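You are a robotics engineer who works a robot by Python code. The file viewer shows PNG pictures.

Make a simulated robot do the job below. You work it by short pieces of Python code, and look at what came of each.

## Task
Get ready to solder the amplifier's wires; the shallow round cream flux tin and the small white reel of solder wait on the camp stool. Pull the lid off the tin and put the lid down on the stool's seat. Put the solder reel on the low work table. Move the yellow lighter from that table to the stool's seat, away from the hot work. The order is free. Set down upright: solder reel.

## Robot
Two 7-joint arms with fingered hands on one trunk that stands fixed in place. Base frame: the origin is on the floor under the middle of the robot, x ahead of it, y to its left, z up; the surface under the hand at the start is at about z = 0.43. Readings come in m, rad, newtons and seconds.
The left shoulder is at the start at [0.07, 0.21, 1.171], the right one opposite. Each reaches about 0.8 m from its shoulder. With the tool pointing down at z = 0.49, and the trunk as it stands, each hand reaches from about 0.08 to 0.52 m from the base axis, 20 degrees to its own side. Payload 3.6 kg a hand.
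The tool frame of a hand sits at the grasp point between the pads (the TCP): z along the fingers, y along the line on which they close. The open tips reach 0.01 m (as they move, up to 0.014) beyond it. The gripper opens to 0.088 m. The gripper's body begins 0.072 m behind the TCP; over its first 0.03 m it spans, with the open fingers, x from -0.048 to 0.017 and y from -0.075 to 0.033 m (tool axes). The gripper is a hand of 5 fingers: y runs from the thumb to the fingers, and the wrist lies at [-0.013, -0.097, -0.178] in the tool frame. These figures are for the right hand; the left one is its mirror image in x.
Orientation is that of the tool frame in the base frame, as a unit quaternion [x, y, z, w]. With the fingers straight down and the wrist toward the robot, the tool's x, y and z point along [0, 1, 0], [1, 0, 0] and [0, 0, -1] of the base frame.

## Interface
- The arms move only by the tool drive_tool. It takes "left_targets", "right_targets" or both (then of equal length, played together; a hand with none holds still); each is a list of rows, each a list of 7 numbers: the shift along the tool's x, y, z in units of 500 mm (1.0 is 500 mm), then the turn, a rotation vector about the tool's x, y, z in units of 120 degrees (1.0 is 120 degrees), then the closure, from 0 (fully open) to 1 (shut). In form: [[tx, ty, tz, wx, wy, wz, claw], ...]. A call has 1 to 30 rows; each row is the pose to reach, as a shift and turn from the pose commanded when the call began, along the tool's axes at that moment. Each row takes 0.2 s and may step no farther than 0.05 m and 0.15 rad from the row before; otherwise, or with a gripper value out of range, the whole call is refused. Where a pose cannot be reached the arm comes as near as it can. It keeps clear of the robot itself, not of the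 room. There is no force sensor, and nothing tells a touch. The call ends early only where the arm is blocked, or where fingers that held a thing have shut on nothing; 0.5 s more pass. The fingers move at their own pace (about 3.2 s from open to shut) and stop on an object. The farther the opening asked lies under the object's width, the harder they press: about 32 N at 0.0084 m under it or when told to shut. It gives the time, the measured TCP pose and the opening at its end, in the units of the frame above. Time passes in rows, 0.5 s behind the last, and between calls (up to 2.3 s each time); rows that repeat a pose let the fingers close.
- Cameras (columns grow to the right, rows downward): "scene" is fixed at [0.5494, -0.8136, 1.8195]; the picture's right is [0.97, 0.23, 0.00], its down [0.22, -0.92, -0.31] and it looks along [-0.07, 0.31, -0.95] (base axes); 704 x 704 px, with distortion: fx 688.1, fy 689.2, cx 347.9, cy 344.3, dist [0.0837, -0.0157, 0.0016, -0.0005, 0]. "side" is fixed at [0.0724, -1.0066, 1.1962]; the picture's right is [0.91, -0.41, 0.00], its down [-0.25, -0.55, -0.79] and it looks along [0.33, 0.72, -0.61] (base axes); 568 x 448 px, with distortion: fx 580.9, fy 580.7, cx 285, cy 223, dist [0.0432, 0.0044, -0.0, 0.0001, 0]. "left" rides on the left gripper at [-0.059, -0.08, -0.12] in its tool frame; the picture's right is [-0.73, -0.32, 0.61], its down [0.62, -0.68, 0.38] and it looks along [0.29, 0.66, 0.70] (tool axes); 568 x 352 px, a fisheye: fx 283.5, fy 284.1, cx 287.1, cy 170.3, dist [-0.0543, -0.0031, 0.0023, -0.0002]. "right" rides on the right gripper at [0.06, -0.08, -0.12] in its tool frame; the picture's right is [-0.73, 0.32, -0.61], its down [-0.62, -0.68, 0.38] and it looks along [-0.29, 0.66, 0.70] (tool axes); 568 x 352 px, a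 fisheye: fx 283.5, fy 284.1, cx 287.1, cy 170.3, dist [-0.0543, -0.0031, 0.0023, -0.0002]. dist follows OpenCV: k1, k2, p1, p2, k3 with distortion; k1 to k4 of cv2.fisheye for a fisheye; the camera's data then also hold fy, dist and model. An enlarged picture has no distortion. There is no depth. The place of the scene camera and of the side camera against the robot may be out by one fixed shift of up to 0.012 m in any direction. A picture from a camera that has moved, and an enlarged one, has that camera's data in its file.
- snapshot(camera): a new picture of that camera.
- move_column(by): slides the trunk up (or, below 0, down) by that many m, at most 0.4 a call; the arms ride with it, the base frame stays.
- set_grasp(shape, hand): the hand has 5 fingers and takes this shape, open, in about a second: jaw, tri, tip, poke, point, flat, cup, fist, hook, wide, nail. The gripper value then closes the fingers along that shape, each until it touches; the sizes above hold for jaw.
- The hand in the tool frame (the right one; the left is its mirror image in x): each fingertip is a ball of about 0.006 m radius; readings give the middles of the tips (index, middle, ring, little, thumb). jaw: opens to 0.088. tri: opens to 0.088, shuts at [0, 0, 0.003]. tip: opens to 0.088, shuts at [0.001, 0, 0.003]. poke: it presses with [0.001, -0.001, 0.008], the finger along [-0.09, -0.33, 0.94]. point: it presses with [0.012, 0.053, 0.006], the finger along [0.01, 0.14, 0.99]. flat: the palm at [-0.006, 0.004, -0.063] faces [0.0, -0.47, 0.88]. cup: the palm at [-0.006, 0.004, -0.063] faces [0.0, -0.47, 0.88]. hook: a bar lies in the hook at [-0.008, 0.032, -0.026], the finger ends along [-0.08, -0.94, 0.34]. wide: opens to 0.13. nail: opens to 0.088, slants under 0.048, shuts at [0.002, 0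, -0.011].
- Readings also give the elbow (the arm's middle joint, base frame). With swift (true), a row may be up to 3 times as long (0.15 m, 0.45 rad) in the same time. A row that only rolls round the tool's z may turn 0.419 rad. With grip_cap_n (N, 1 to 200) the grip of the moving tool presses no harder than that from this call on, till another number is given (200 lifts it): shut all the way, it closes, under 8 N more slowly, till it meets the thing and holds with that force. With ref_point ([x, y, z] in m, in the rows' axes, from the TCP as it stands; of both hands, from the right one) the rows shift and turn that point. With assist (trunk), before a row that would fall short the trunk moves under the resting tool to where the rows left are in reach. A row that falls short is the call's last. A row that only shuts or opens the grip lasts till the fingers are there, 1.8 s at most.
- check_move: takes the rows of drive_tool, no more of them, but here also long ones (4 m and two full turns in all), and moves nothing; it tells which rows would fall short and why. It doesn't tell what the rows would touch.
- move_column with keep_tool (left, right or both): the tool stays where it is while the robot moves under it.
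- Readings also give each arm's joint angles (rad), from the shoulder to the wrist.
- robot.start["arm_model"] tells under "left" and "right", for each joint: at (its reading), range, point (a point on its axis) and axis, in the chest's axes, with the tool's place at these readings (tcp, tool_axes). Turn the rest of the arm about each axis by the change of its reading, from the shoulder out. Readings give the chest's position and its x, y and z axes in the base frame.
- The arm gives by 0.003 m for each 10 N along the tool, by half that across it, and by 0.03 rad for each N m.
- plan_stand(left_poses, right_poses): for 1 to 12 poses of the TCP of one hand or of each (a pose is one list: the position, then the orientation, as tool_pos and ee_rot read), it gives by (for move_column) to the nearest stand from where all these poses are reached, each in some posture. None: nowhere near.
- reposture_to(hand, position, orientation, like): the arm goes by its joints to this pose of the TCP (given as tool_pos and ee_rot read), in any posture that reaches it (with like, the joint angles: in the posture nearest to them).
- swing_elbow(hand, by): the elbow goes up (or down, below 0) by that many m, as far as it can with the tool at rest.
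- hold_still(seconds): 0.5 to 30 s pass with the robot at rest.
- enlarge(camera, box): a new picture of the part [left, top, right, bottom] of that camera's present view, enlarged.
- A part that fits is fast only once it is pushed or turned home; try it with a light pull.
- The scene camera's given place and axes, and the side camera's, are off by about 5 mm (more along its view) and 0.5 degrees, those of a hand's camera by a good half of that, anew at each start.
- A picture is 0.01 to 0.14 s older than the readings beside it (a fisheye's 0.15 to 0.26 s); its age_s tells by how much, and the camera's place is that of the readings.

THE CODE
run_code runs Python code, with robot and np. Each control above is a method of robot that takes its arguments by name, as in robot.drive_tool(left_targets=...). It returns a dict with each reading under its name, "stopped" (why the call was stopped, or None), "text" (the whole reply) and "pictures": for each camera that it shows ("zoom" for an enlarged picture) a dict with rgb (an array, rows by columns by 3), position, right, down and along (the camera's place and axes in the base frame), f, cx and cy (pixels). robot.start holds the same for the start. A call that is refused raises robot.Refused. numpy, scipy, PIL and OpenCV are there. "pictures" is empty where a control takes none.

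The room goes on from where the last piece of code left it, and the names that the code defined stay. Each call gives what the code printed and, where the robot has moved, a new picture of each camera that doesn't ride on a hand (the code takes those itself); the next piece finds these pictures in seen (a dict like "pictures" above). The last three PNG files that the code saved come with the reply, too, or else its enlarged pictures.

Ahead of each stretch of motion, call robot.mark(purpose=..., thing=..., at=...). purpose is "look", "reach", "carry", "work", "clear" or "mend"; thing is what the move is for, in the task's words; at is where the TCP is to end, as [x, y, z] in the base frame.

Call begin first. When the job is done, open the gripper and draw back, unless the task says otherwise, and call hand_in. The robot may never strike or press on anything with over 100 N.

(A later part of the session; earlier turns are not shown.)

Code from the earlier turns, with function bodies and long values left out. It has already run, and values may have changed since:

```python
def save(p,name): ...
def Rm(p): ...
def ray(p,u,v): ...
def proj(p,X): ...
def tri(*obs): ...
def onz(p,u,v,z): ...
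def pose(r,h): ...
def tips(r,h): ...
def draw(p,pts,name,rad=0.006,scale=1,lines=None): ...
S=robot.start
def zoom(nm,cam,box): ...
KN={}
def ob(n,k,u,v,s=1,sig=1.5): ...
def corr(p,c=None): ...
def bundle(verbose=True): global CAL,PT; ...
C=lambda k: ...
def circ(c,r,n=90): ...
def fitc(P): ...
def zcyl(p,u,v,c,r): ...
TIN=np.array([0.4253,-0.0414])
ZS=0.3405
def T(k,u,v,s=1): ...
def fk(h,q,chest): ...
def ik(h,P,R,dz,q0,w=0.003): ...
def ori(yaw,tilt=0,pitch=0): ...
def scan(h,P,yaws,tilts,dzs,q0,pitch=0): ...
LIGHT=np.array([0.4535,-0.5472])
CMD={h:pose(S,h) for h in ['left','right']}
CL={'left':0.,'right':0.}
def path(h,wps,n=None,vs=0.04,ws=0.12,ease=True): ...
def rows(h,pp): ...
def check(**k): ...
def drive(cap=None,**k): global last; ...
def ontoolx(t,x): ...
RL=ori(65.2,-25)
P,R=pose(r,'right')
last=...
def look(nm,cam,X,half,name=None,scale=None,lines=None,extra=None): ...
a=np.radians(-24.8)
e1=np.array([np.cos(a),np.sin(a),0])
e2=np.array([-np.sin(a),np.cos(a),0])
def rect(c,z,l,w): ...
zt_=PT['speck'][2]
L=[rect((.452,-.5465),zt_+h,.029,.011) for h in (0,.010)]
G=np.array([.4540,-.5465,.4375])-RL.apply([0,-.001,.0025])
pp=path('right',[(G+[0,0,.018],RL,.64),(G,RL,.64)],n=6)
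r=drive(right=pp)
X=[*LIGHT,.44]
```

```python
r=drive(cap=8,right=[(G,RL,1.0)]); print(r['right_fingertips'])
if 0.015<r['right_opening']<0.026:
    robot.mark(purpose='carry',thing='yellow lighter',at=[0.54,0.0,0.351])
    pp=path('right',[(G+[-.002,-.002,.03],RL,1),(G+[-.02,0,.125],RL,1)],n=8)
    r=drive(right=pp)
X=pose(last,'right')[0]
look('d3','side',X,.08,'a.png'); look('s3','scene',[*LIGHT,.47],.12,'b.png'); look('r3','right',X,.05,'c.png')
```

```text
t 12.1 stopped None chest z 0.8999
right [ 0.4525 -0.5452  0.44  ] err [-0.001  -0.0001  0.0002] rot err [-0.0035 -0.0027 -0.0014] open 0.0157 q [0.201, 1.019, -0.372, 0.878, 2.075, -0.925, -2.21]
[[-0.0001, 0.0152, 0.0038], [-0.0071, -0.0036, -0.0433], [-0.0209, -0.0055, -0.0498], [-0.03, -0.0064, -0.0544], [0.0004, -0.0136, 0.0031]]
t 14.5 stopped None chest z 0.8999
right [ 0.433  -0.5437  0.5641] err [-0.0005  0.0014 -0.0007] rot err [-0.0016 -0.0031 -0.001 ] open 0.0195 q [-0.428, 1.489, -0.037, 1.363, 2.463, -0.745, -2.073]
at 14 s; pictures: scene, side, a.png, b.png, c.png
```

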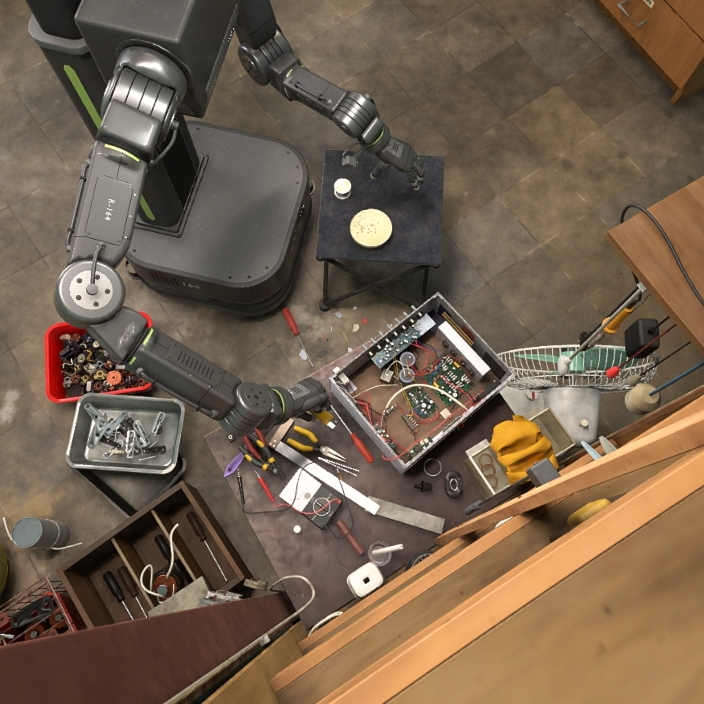

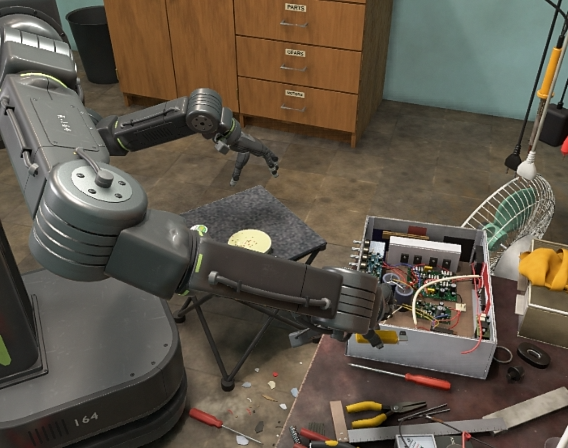

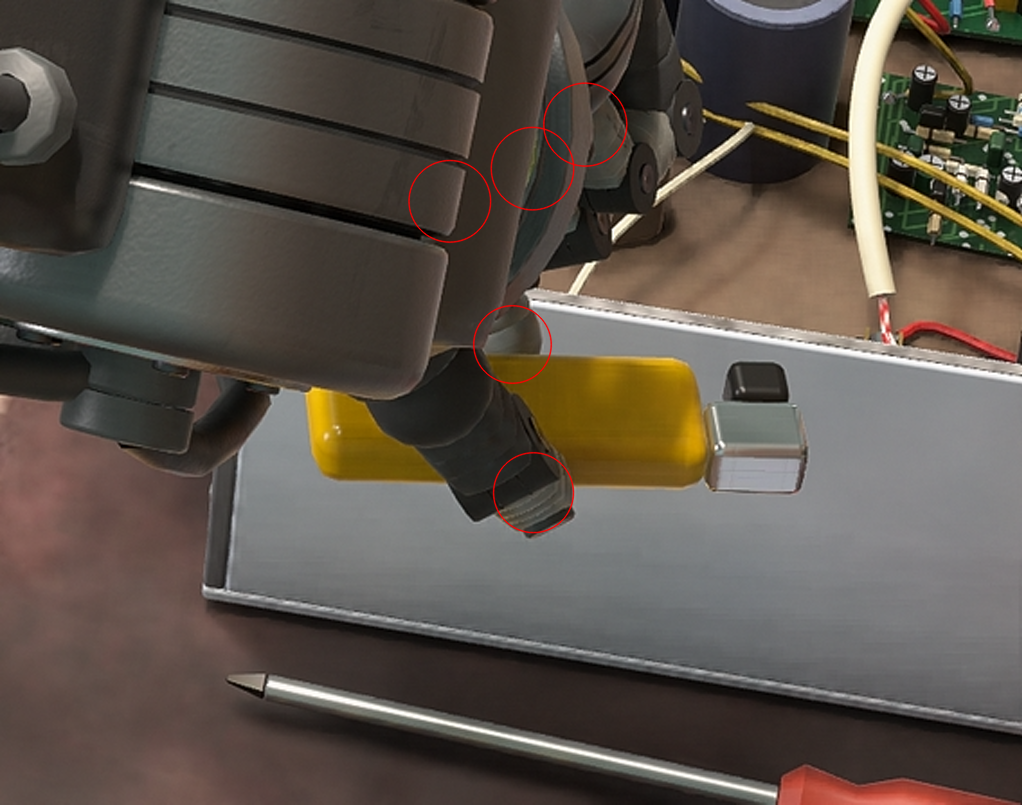

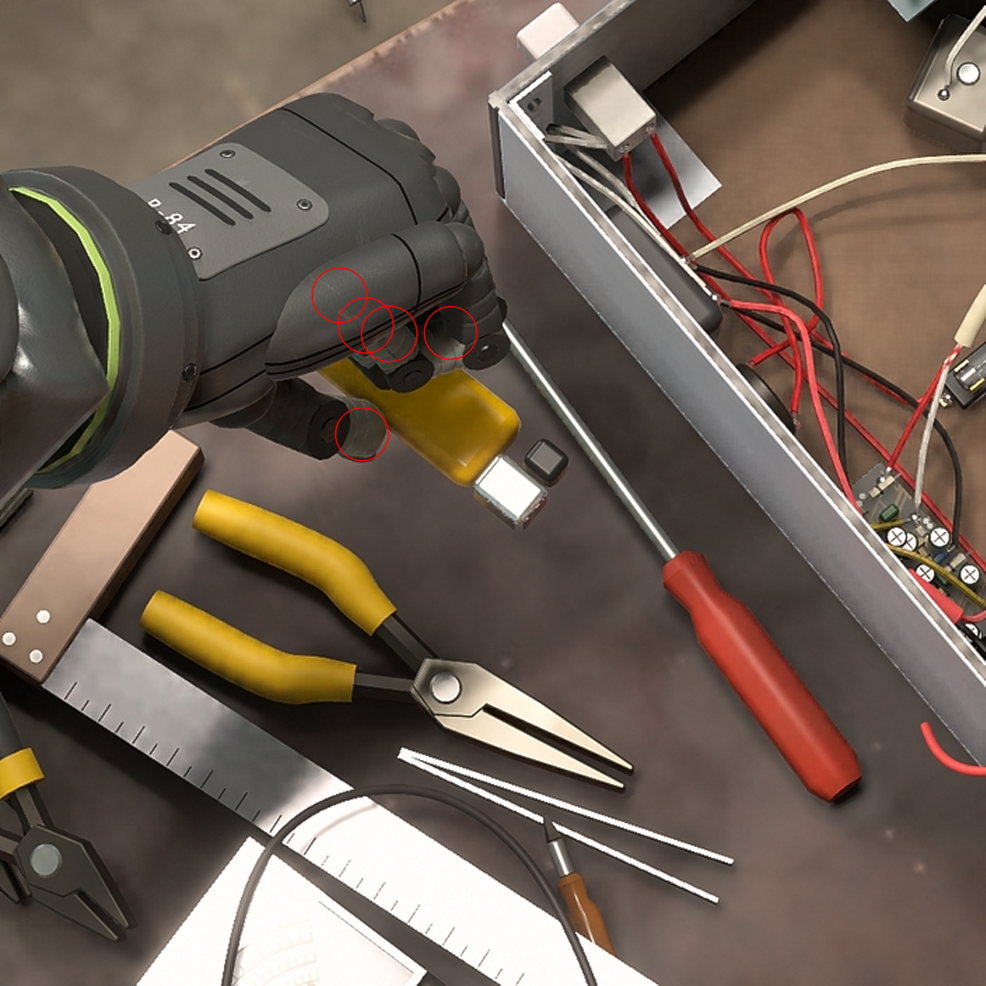

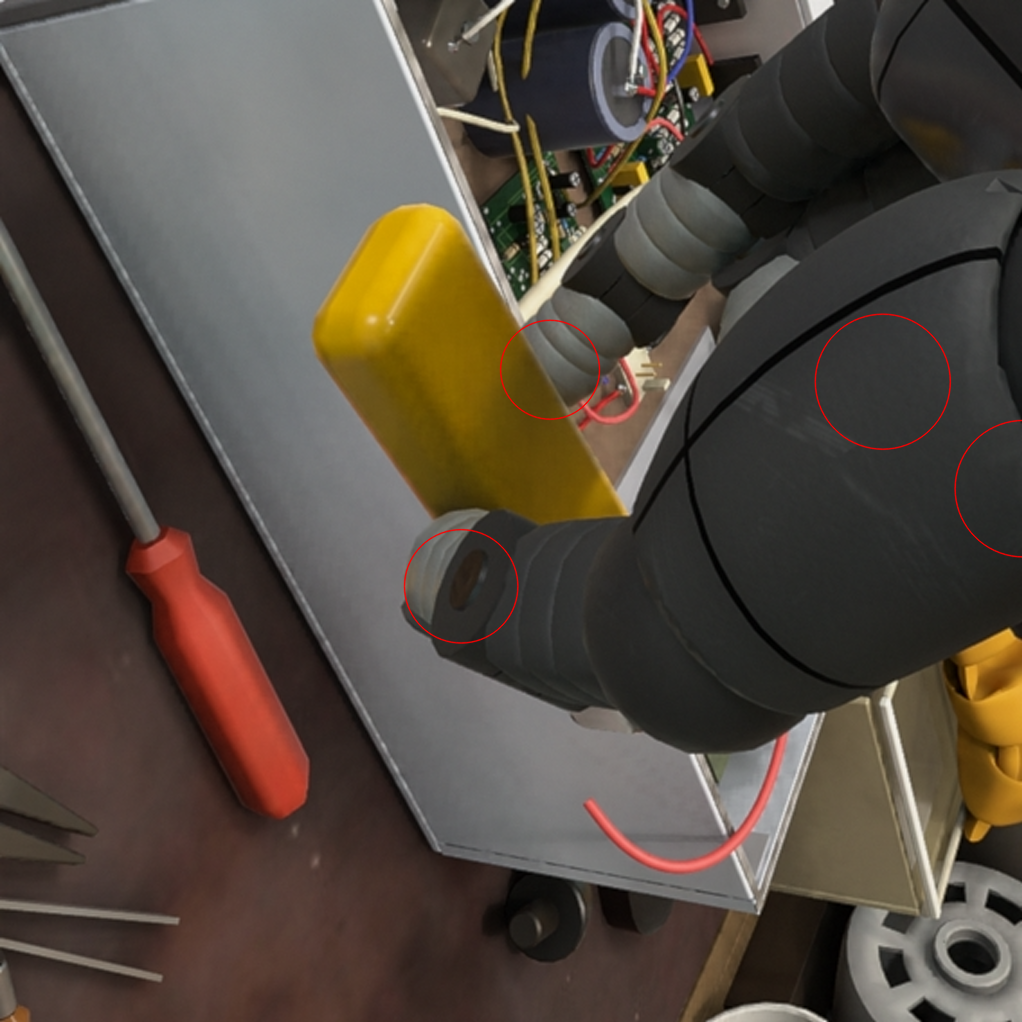

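```python
RP=ori(50,-25); LP=np.array([.538,.015,ZS+.0105])
pr=path('right',[([.42,-.38,.57],ori(60,-25),1),([.51,-.06,.46],ori(52,-25),1),(LP+[0,0,.025],RP,1)],vs=.042)
pl=path('left',[([.42,.16,.49],ori(-8),0)],n=9); pl+= [pl[-1]]*(len(pr)-len(pl))
print(len(pr)); c=check(right=pr,left=pl)
if 'every row is in reach' in c['text']:
    r=drive(right=pr,left=pl)
    X=pose(last,'right')[0]
    look('d4','side',X,.08,'a.png'); look('s4','scene',X,.09,'b.png'); look('l4','left',X,.07,'c.png')
```

```text
19
every row is in reach
left fingertips at the last pose, as now bent (base frame): [[0.466, 0.148, 0.489], [0.469, 0.162, 0.488], [0.471, 0.176, 0.491], [0.471, 0.189, 0.507], [0.369, 0.167, 0.49]]
right fingertips at the last pose, as now bent (base frame): [[0.547, 0.026, 0.372], [0.525, 0.022, 0.419], [0.531, 0.014, 0.431], [0.537, 0.009, 0.44], [0.528, 0.003, 0.373]]
t 20.2 stopped None chest z 0.9013
right [0.5366 0.0162 0.3755] err [-0.0014  0.0012 -0.0005] rot err [-0.0016  0.0037  0.0033] open 0.0162 q [0.379, 0.0, -0.768, 1.101, -0.084, -0.682, -0.15]
left [0.4176 0.1613 0.4907] err [-0.0024  0.0013  0.0007] rot err [ 0.0041 -0.0017 -0.0005] open 0.0877 q [-0.086, 0.431, -0.382, 2.117, 0.117, -1.25, 0.417]
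at 20 s; pictures: scene, side, a.png, b.png, c.png
```

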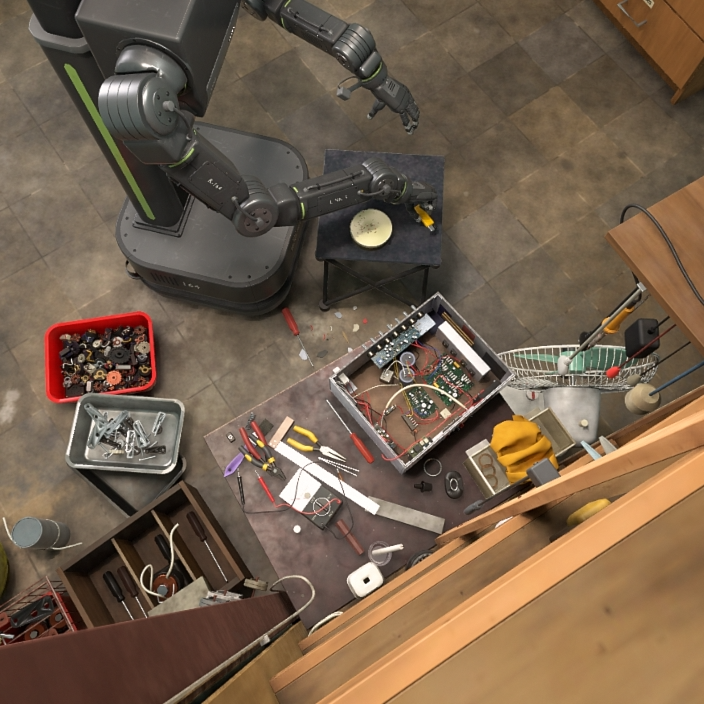

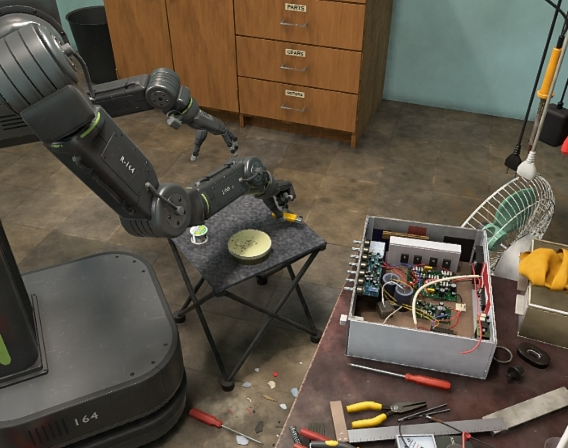

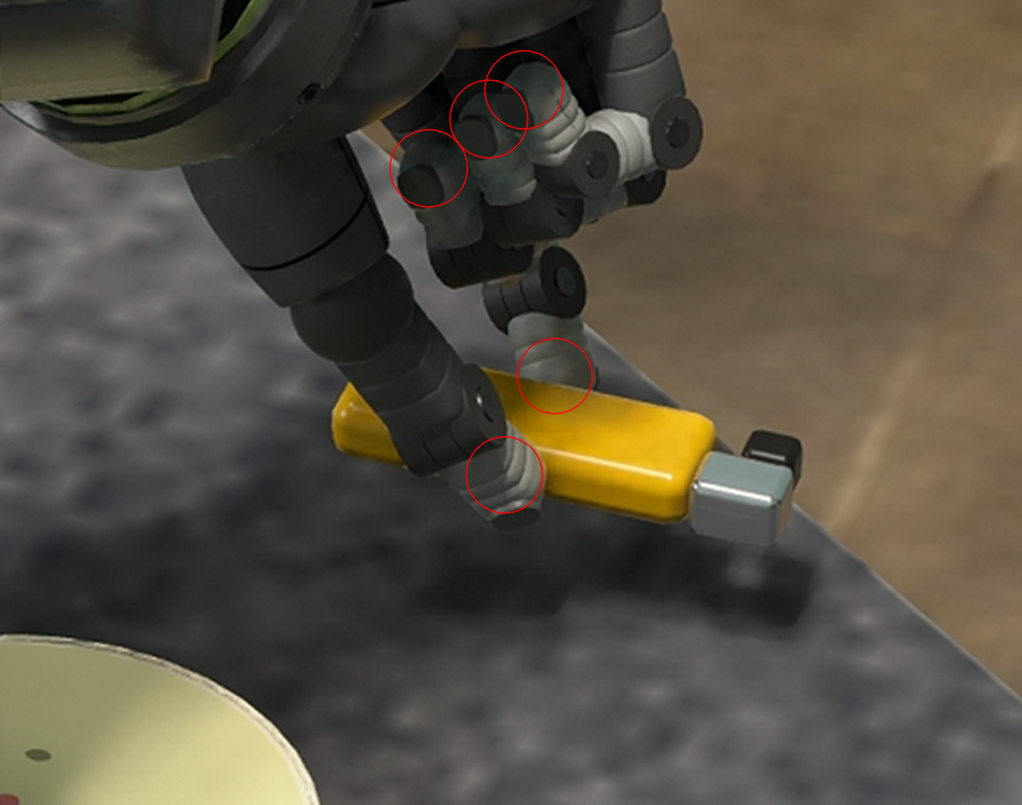

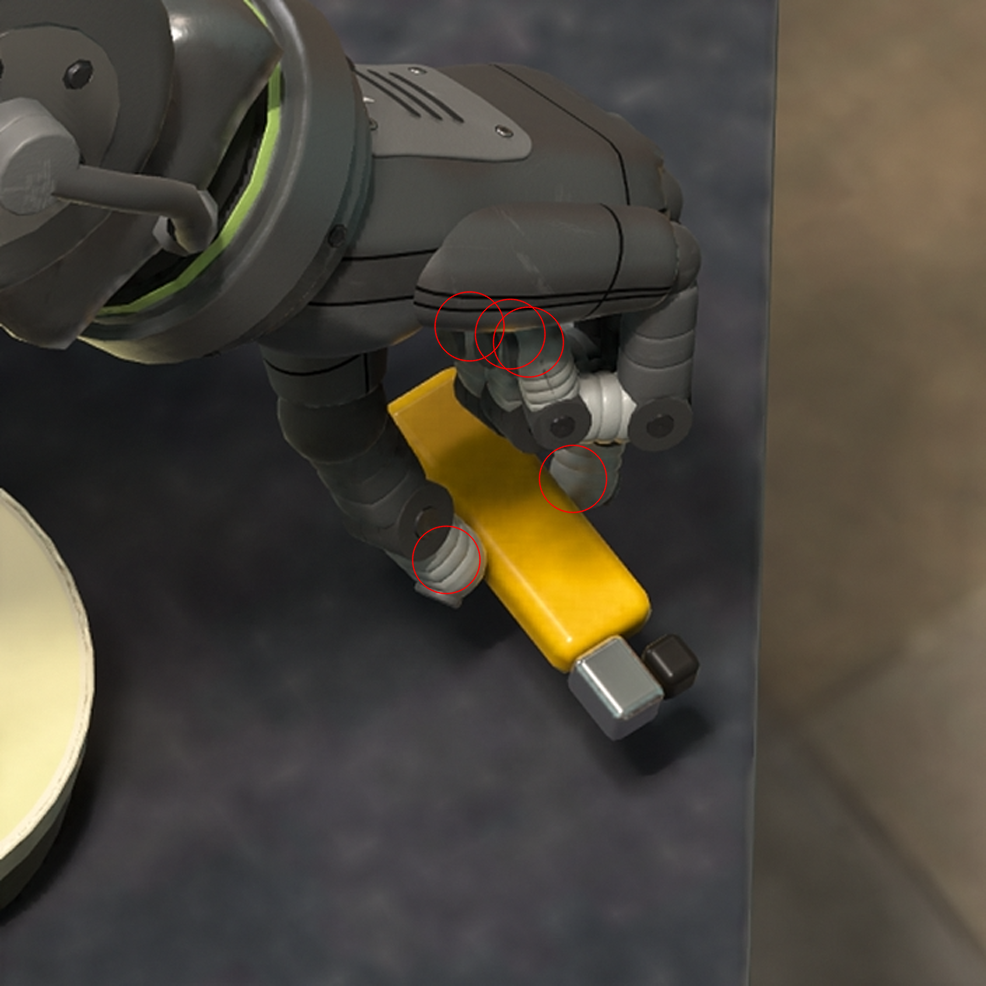

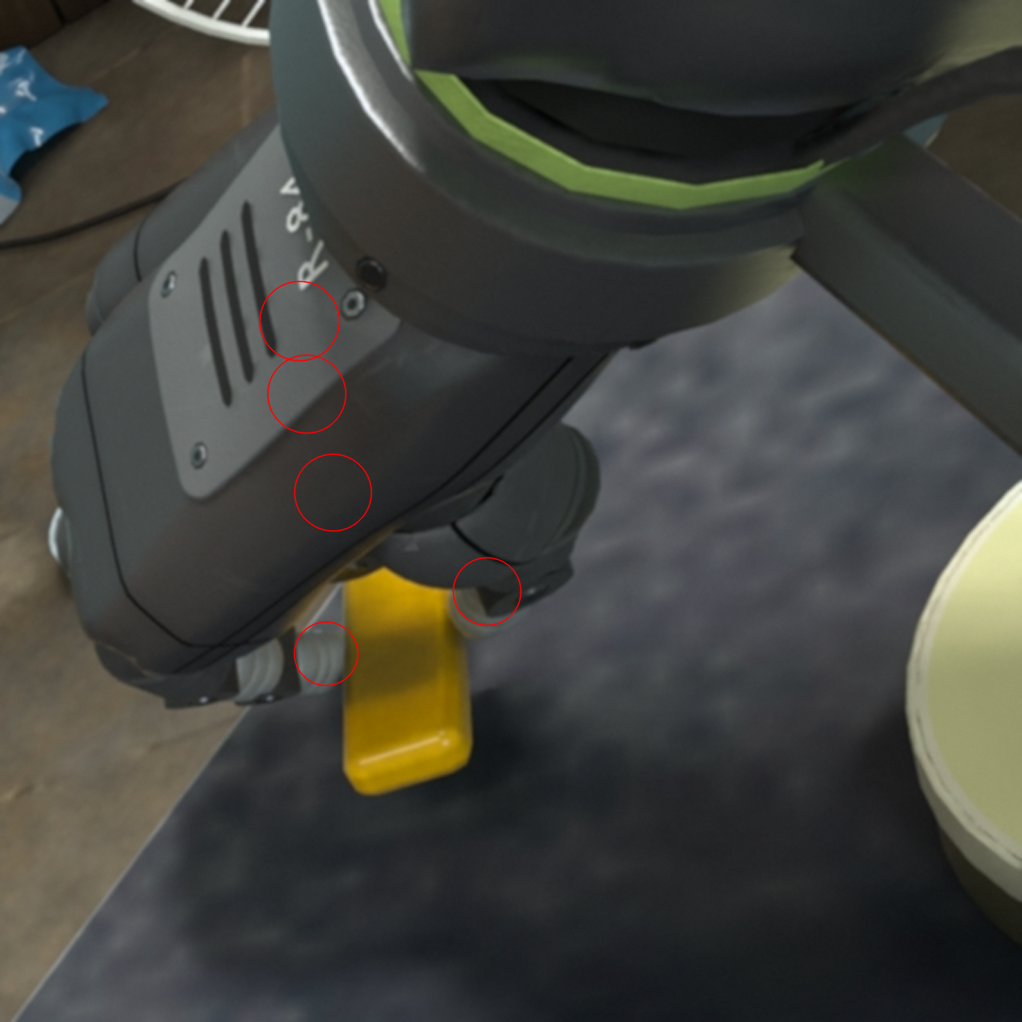

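```python
t4=tips(last,'right')
KN['Rt4']=t4[4]; ob('Rt4','d4',503,478,1.8,3); ob('Rt4','s4',447,564,1.4,3)
KN['Ri4']=t4[0]; ob('Ri4','d4',559,370,1.8,4); ob('Ri4','s4',583,474,1.4,4); ob('Ri4','l4',320,655,1.8,4)
for n,uv in [('pinkrim',(267,574)),('pink',(295,330)),('olive',(184,469)),('olive3',(226,358)),('olive2',(525,443)),('wire',(45,994))]: ob(n,'l1',*uv,1.8,2)
bundle()
print('metal top',tri(T('d4',745,476,1.8),T('s4',617,677,1.4)), 'tips',t4[[0,4]])
Pr,Rr=pose(last,'right'); print(last['right_fingertips'])
for n,a,b in [('little DIP',(562,426),(597,165)),('little PIP',(659,425),(678,132))]:
    X,e=tri(T('s4',*a,1.4),T('d4',*b,1.8)); print(n,Rr.inv().apply(X-Pr),e)
print('mid DIP centre',ontoolx(T('d4',478,252,1.8),-.007),'ring DIP pin',ontoolx(T('d4',564,205,1.8),-.028))
zt=np.mean([PT[k][2] for k in ['pink','pinkrim','olive','olive2','olive3']]); print(zt)
print(fitc([onz(C('s_tin'),u,v,zt) for u,v in [(111,320),(571,325),(341,119),(341,531)]]))
```

```text
[ 0.0051 -0.0023  0.0068] 
 [[ 0.0027  0.0012  0.0008 -0.0062  0.0024  0.0034]
 [-0.0012 -0.0011 -0.0078 -0.0022 -0.0001 -0.0041]
 [-0.0003  0.0016  0.0022  0.0056 -0.0026  0.0002]
 [ 0.0023  0.0022 -0.0003 -0.0014  0.0038 -0.0014]]
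fltip [ 0.3349 -0.3092  0.0065]
knob [ 0.4435 -0.687   0.4628]
lblack [ 0.4893 -0.5553  0.4399]
lmetal [ 0.4833 -0.5643  0.4407]
olive [ 0.4213 -0.0024  0.3688]
olive2 [ 0.3962 -0.063   0.3687]
olive3 [ 0.4372 -0.0259  0.3686]
pink [ 0.4348 -0.0426  0.3687]
pinkrim [ 0.3964 -0.0051  0.3688]
piv [ 0.4507 -0.5895  0.4388]
reel [0.3317 0.0508 0.3697]
speck [ 0.4    -0.5341  0.4292]
sq1 [ 0.3617 -0.5419  0.4454]
sq2 [ 0.3776 -0.5481  0.4458]
stip [ 0.4249 -0.4858  0.4363]
trim [ 0.5222 -0.3994  0.4964]
tw1 [ 0.5287 -0.6137  0.4343]
wcap [ 0.4385 -0.7506  0.4451]
wire [0.3531 0.0694 0.3994]
rms 0.5489422564012156
big ('Rt', 'r_f') [ 0.809  -2.3252]
metal top (array([ 0.5625, -0.012 ,  0.3729]), [0.0001, 0.0001]) tips [[0.5476 0.0263 0.3719]
 [0.5289 0.0045 0.3728]]
[[-0.0003, 0.0148, 0.0041], [-0.0071, -0.003, -0.0472], [-0.0208, -0.0034, -0.0533], [-0.0297, -0.0054, -0.0578], [-0.0003, -0.0139, 0.0032]]
little DIP [-0.0354 -0.0066 -0.0425] [0.0, 0.0]
little PIP [-0.043   0.0077 -0.0371] [0.0001, 0.0001]
mid DIP centre [-0.007  -0.0019 -0.0299] ring DIP pin [-0.028  -0.0082 -0.0379]
0.36875070935368254
(array([ 0.4236, -0.0415,  0.0495]), np.float64(7.44349772289904e-05))
at 20 s; pictures: none, as the robot has not moved
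```

```python
ZS=0.341; TIN=np.array([.4238,-.0415])
RP=ori(50,-28); LP=np.array([.533,.015,.352])
robot.mark(purpose='carry',thing='yellow lighter',at=LP.tolist())
r=drive(right=path('right',[(LP,RP,1)],n=5)); print(tips(r,'right')[[0,4]])
look('d5','side',LP,.06,'a.png')
if abs(pose(r,'right')[0][2]-LP[2])<.003:
    robot.mark(purpose='clear',thing='yellow lighter',at=(LP+[0,0,.05]).tolist())
    r=drive(right=[(LP,RP,.55)])
look('d6','side',LP,.06,'b.png'); look('s6','scene',LP,.09,'c.png')
```

```text
t 21.6 stopped None chest z 0.9013
right [0.5319 0.0157 0.35  ] err [-0.0011  0.0007 -0.002 ] rot err [-0.0009  0.0016  0.004 ] open 0.0179 q [0.377, -0.014, -0.82, 1.005, -0.223, -0.599, -0.019]
[[0.5424 0.0262 0.3474]
 [0.5244 0.0016 0.3484]]
t 23.8 stopped None chest z 0.9013
right [0.5316 0.0156 0.35  ] err [-0.0014  0.0006 -0.002 ] rot err [-0.0009  0.0016  0.004 ] open 0.0297 q [0.379, -0.012, -0.82, 1.007, -0.22, -0.599, -0.021]
at 24 s; pictures: scene, side, a.png, b.png, c.png
```

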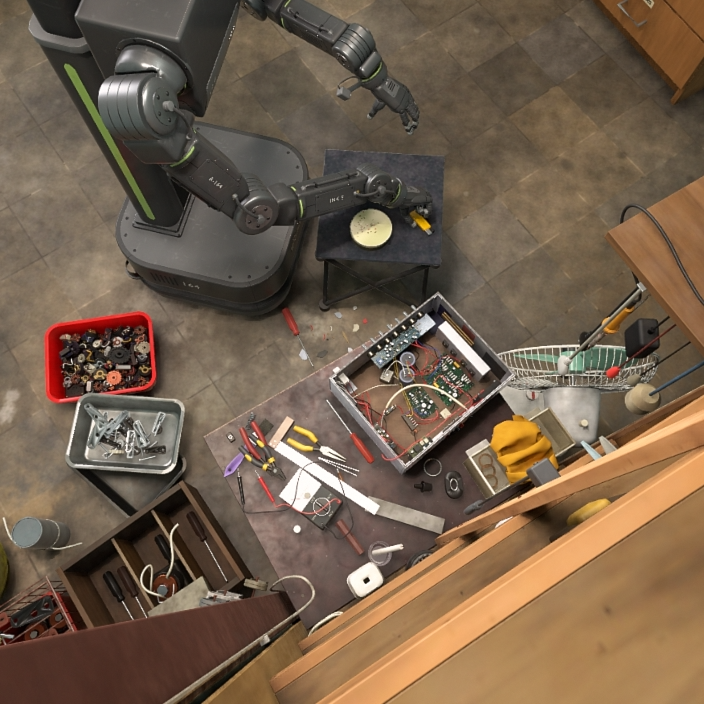

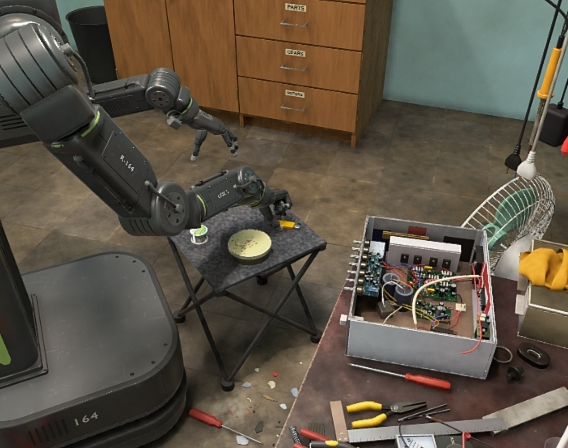

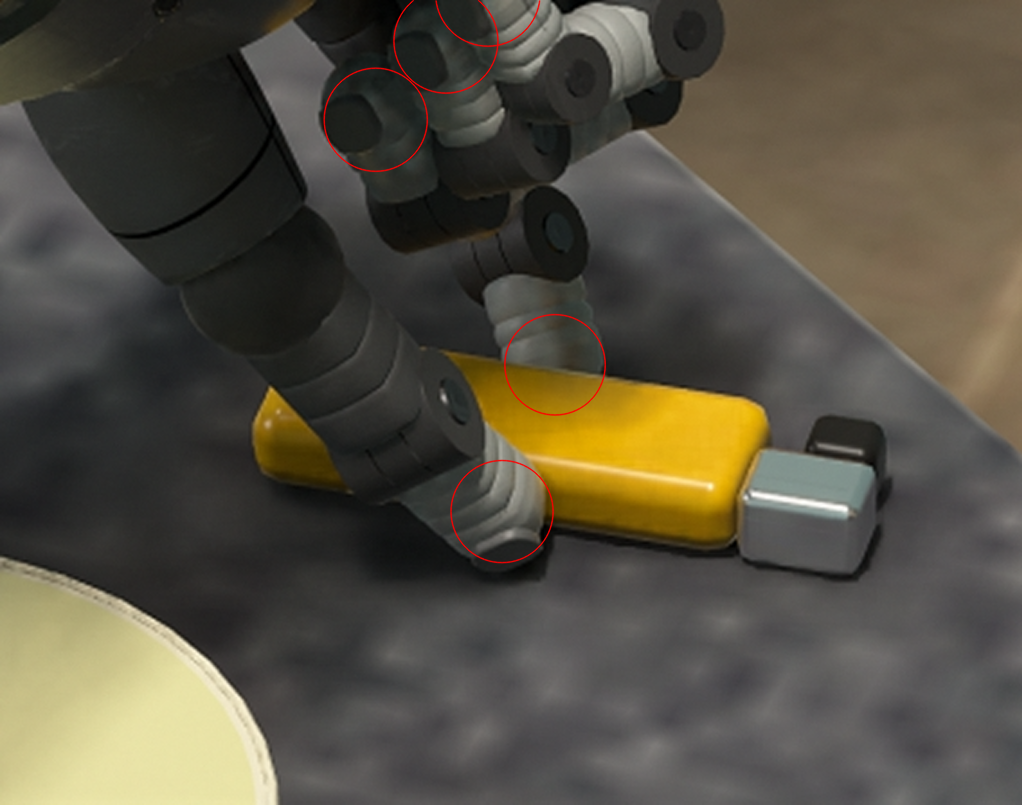

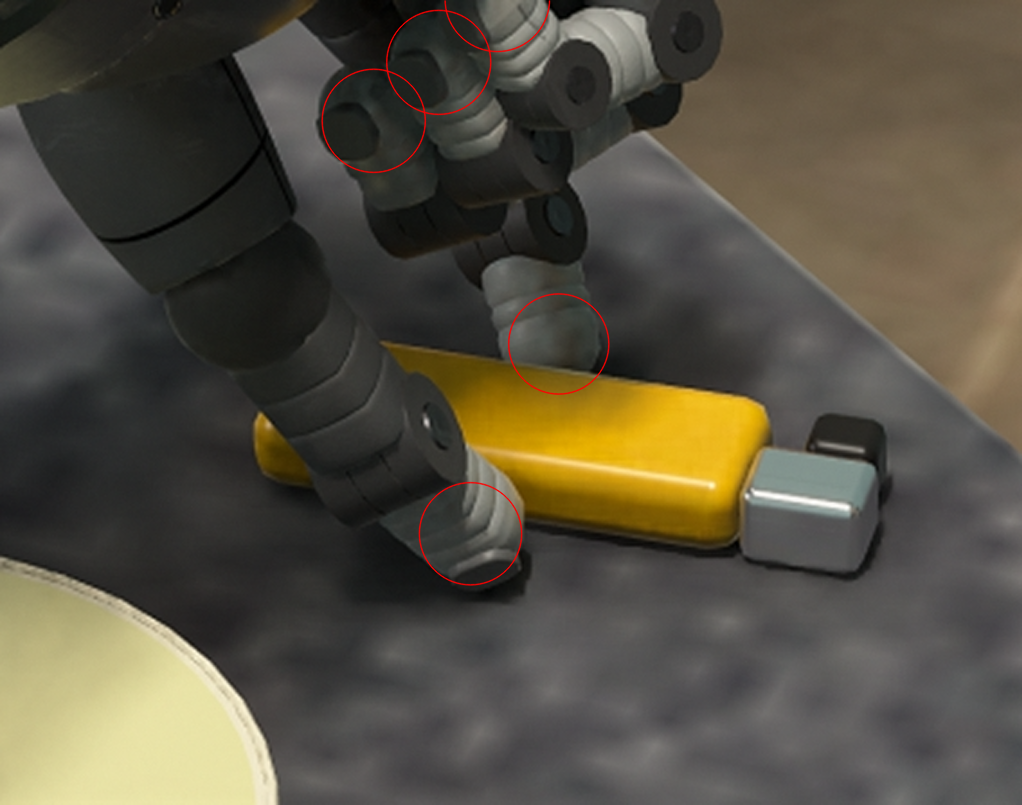

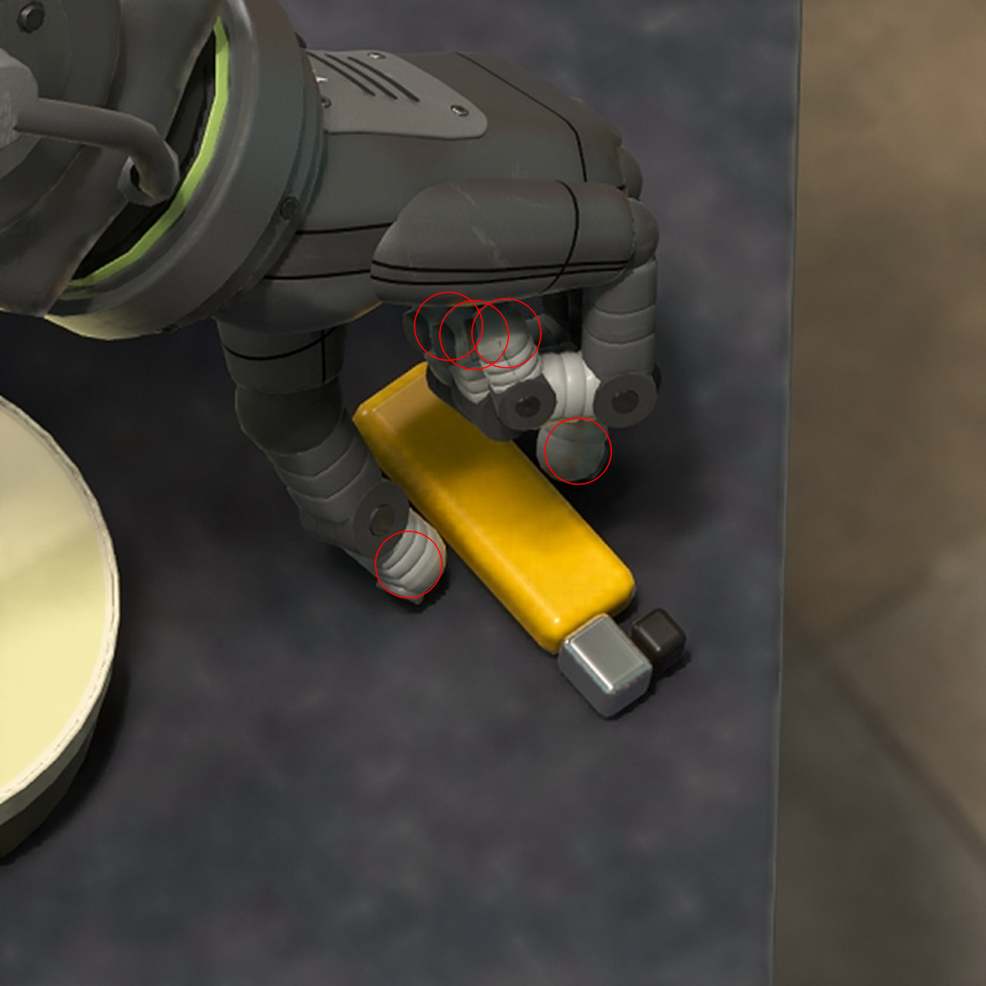

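```python
RA=ori(90,-38); RB=ori(-90)
pr=path('right',[(LP+[-.004,0,.03],RP,.55),([.48,-.01,.41],ori(62,-31),.3),([.375,-.0405,.392],RA,0.)],vs=.03)
pl=path('left',[([.44,.07,.465],ori(-80),0.)],n=len(pr)+3); pr+=[pr[-1]]*(len(pl)-len(pr))
print(len(pr)); c=check(right=pr,left=pl)
print(max((b[1]*a[1].inv()).magnitude() for a,b in zip(pl,pl[1:])))
# distance between the hands on the way
HP=np.array([[0,-.05,0],[0,.05,0],[-.036,.05,-.016],[0,-.075,-.01],[0,.075,-.01],[.009,.025,-.066],[-.04,.017,-.063],[-.013,-.065,-.13],[-.013,-.097,-.178],[.061,-.09,-.131],[0,-.025,-.08]]); HR=np.array([.007,.007,.007,.007,.007,.012,.012,.04,.055,.02,.02])
def hd(a,b):
    A=a[0]+a[1].apply(HP); B=b[0]+b[1].apply(HP*[-1,1,1]); D=np.linalg.norm(A[:,None]-B[None],axis=2)-HR[:,None]-HR[None]; return round(D.min(),3),np.unravel_index(D.argmin(),D.shape)
print([hd(a,b)[0] for a,b in zip(pr,pl)])
```

```text
13
every row is in reach
left fingertips at the last pose, as now bent (base frame): [[0.442, 0.021, 0.464], [0.456, 0.022, 0.463], [0.47, 0.025, 0.466], [0.482, 0.029, 0.482], [0.43, 0.119, 0.465]]
right fingertips at the last pose, as now bent (base frame): [[0.375, -0.021, 0.388], [0.351, -0.043, 0.431], [0.358, -0.046, 0.443], [0.362, -0.046, 0.454], [0.375, -0.059, 0.389]]
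0.1102313211785894
[np.float64(0.094), np.float64(0.077), np.float64(0.058), np.float64(0.057), np.float64(0.063), np.float64(0.056), np.float64(0.053), np.float64(0.059), np.float64(0.066), np.float64(0.069), np.float64(0.062), np.float64(0.056), np.float64(0.054)]
at 24 s; pictures: scene, side
```

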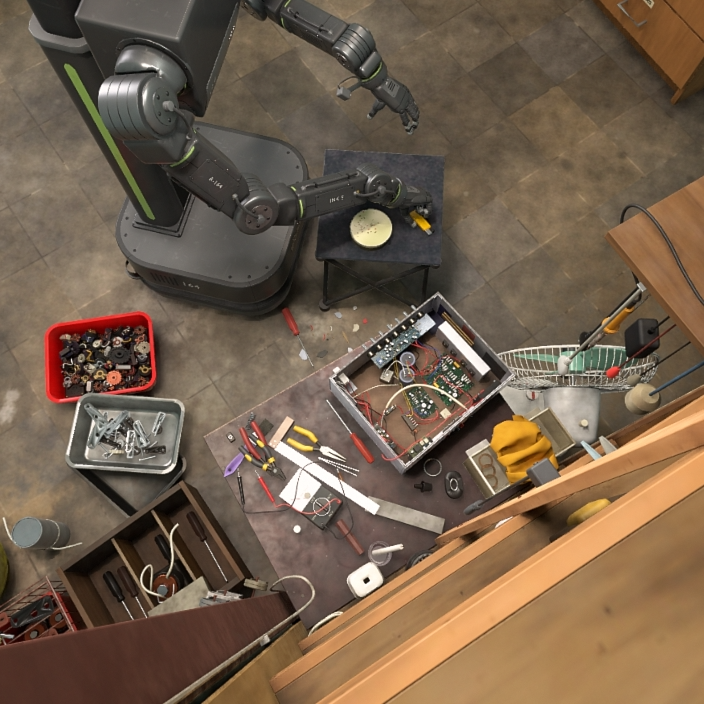

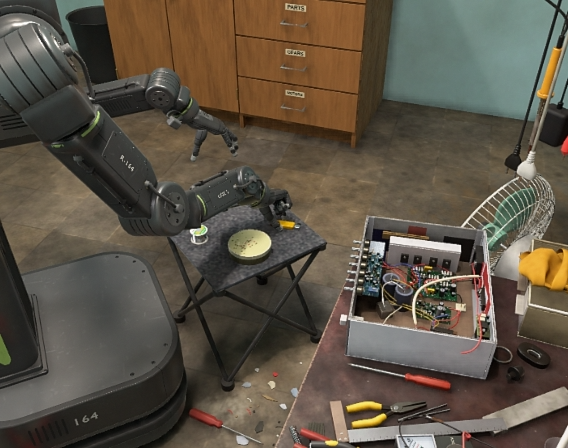

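```python
robot.mark(purpose='reach',thing='flux tin',at=[0.396,-0.0405,0.352])
r=robot.set_grasp(shape='wide',hand='left'); print(r['left_fingertips'],r['left_opening'])
pl=[(P,R,0.0) for P,R,_ in pl]
r=drive(cap=200,right=pr,left=pl)
if r['stopped'] is None:
    r=robot.set_grasp(shape='tri',hand='right'); last=r; CL['right']=0.; print(r['text'])
X=[.40,-.02,.41]
look('d7','side',X,.13,'a.png'); look('s7','scene',X,.12,'b.png'); look('l7','left',[.39,-.04,.39],.08,'c.png')
```

```text
[[-0.0051, 0.0689, -0.0114], [0.0097, 0.0697, -0.01], [0.0225, 0.0691, -0.0135], [0.0379, 0.0639, -0.0302], [0.0019, -0.0709, -0.0122]] 0.1285
t 28.5 stopped None chest z 0.9004
right [ 0.3726 -0.0392  0.3906] err [-0.0024  0.0013 -0.0014] rot err [ 0.0007  0.0014 -0.0019] open 0.0882 q [0.192, 0.63, -1.152, 1.78, 0.089, -0.433, -0.471]
left [0.4383 0.0696 0.465 ] err [-0.0017 -0.0004  0.    ] rot err [-0.002  -0.0002  0.0037] open 0.1298 q [0.415, 0.52, -0.78, 1.66, 1.087, -1.115, -0.777]
clock: 29.4
left_tool_pos: [0.4383, 0.0696, 0.465]
left_ee_rot: [0.996, 0.089, 0.0, 0.001]
left_opening: 0.1298
left_shape: wide
left_fingertips: [[-0.0045, 0.0697, -0.0116], [0.0093, 0.0705, -0.0108], [0.0235, 0.0713, -0.0145], [0.0395, 0.0665, -0.033], [0.0012, -0.0704, -0.0134]]
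left_joint angles: [0.415, 0.52, -0.78, 1.66, 1.087, -1.115, -0.777]
left_elbow: [0.2009, 0.3472, 0.6575]
right_tool_pos: [0.3727, -0.0391, 0.3906]
right_ee_rot: [0.001, 0.946, 0.0, 0.325]
right_opening: 0.0841
right_shape: tri
right_fingertips: [[0.0076, 0.0497, 0.0022], [-0.0078, 0.047, 0.0035], [-0.0212, -0.0061, -0.0459], [-0.0312, -0.007, -0.0519], [0.0003, -0.051, 0.0012]]
right_joint angles: [0.192, 0.63, -1.152, 1.78, 0.089, -0.433, -0.471]
right_elbow: [0.1301, -0.3706, 0.6426]
trunk travel left (down, up): [-0.436, 0.504]
chest position: [0.0004, 0.0006, 0.9004]
chest axes: [[1.0, 0.0, -0.0019], [0.0, 1.0, 0.0], [0.0019, 0.0, 1.0]]
at 29 s; pictures: scene, side, a.png, b.png, c.png
```

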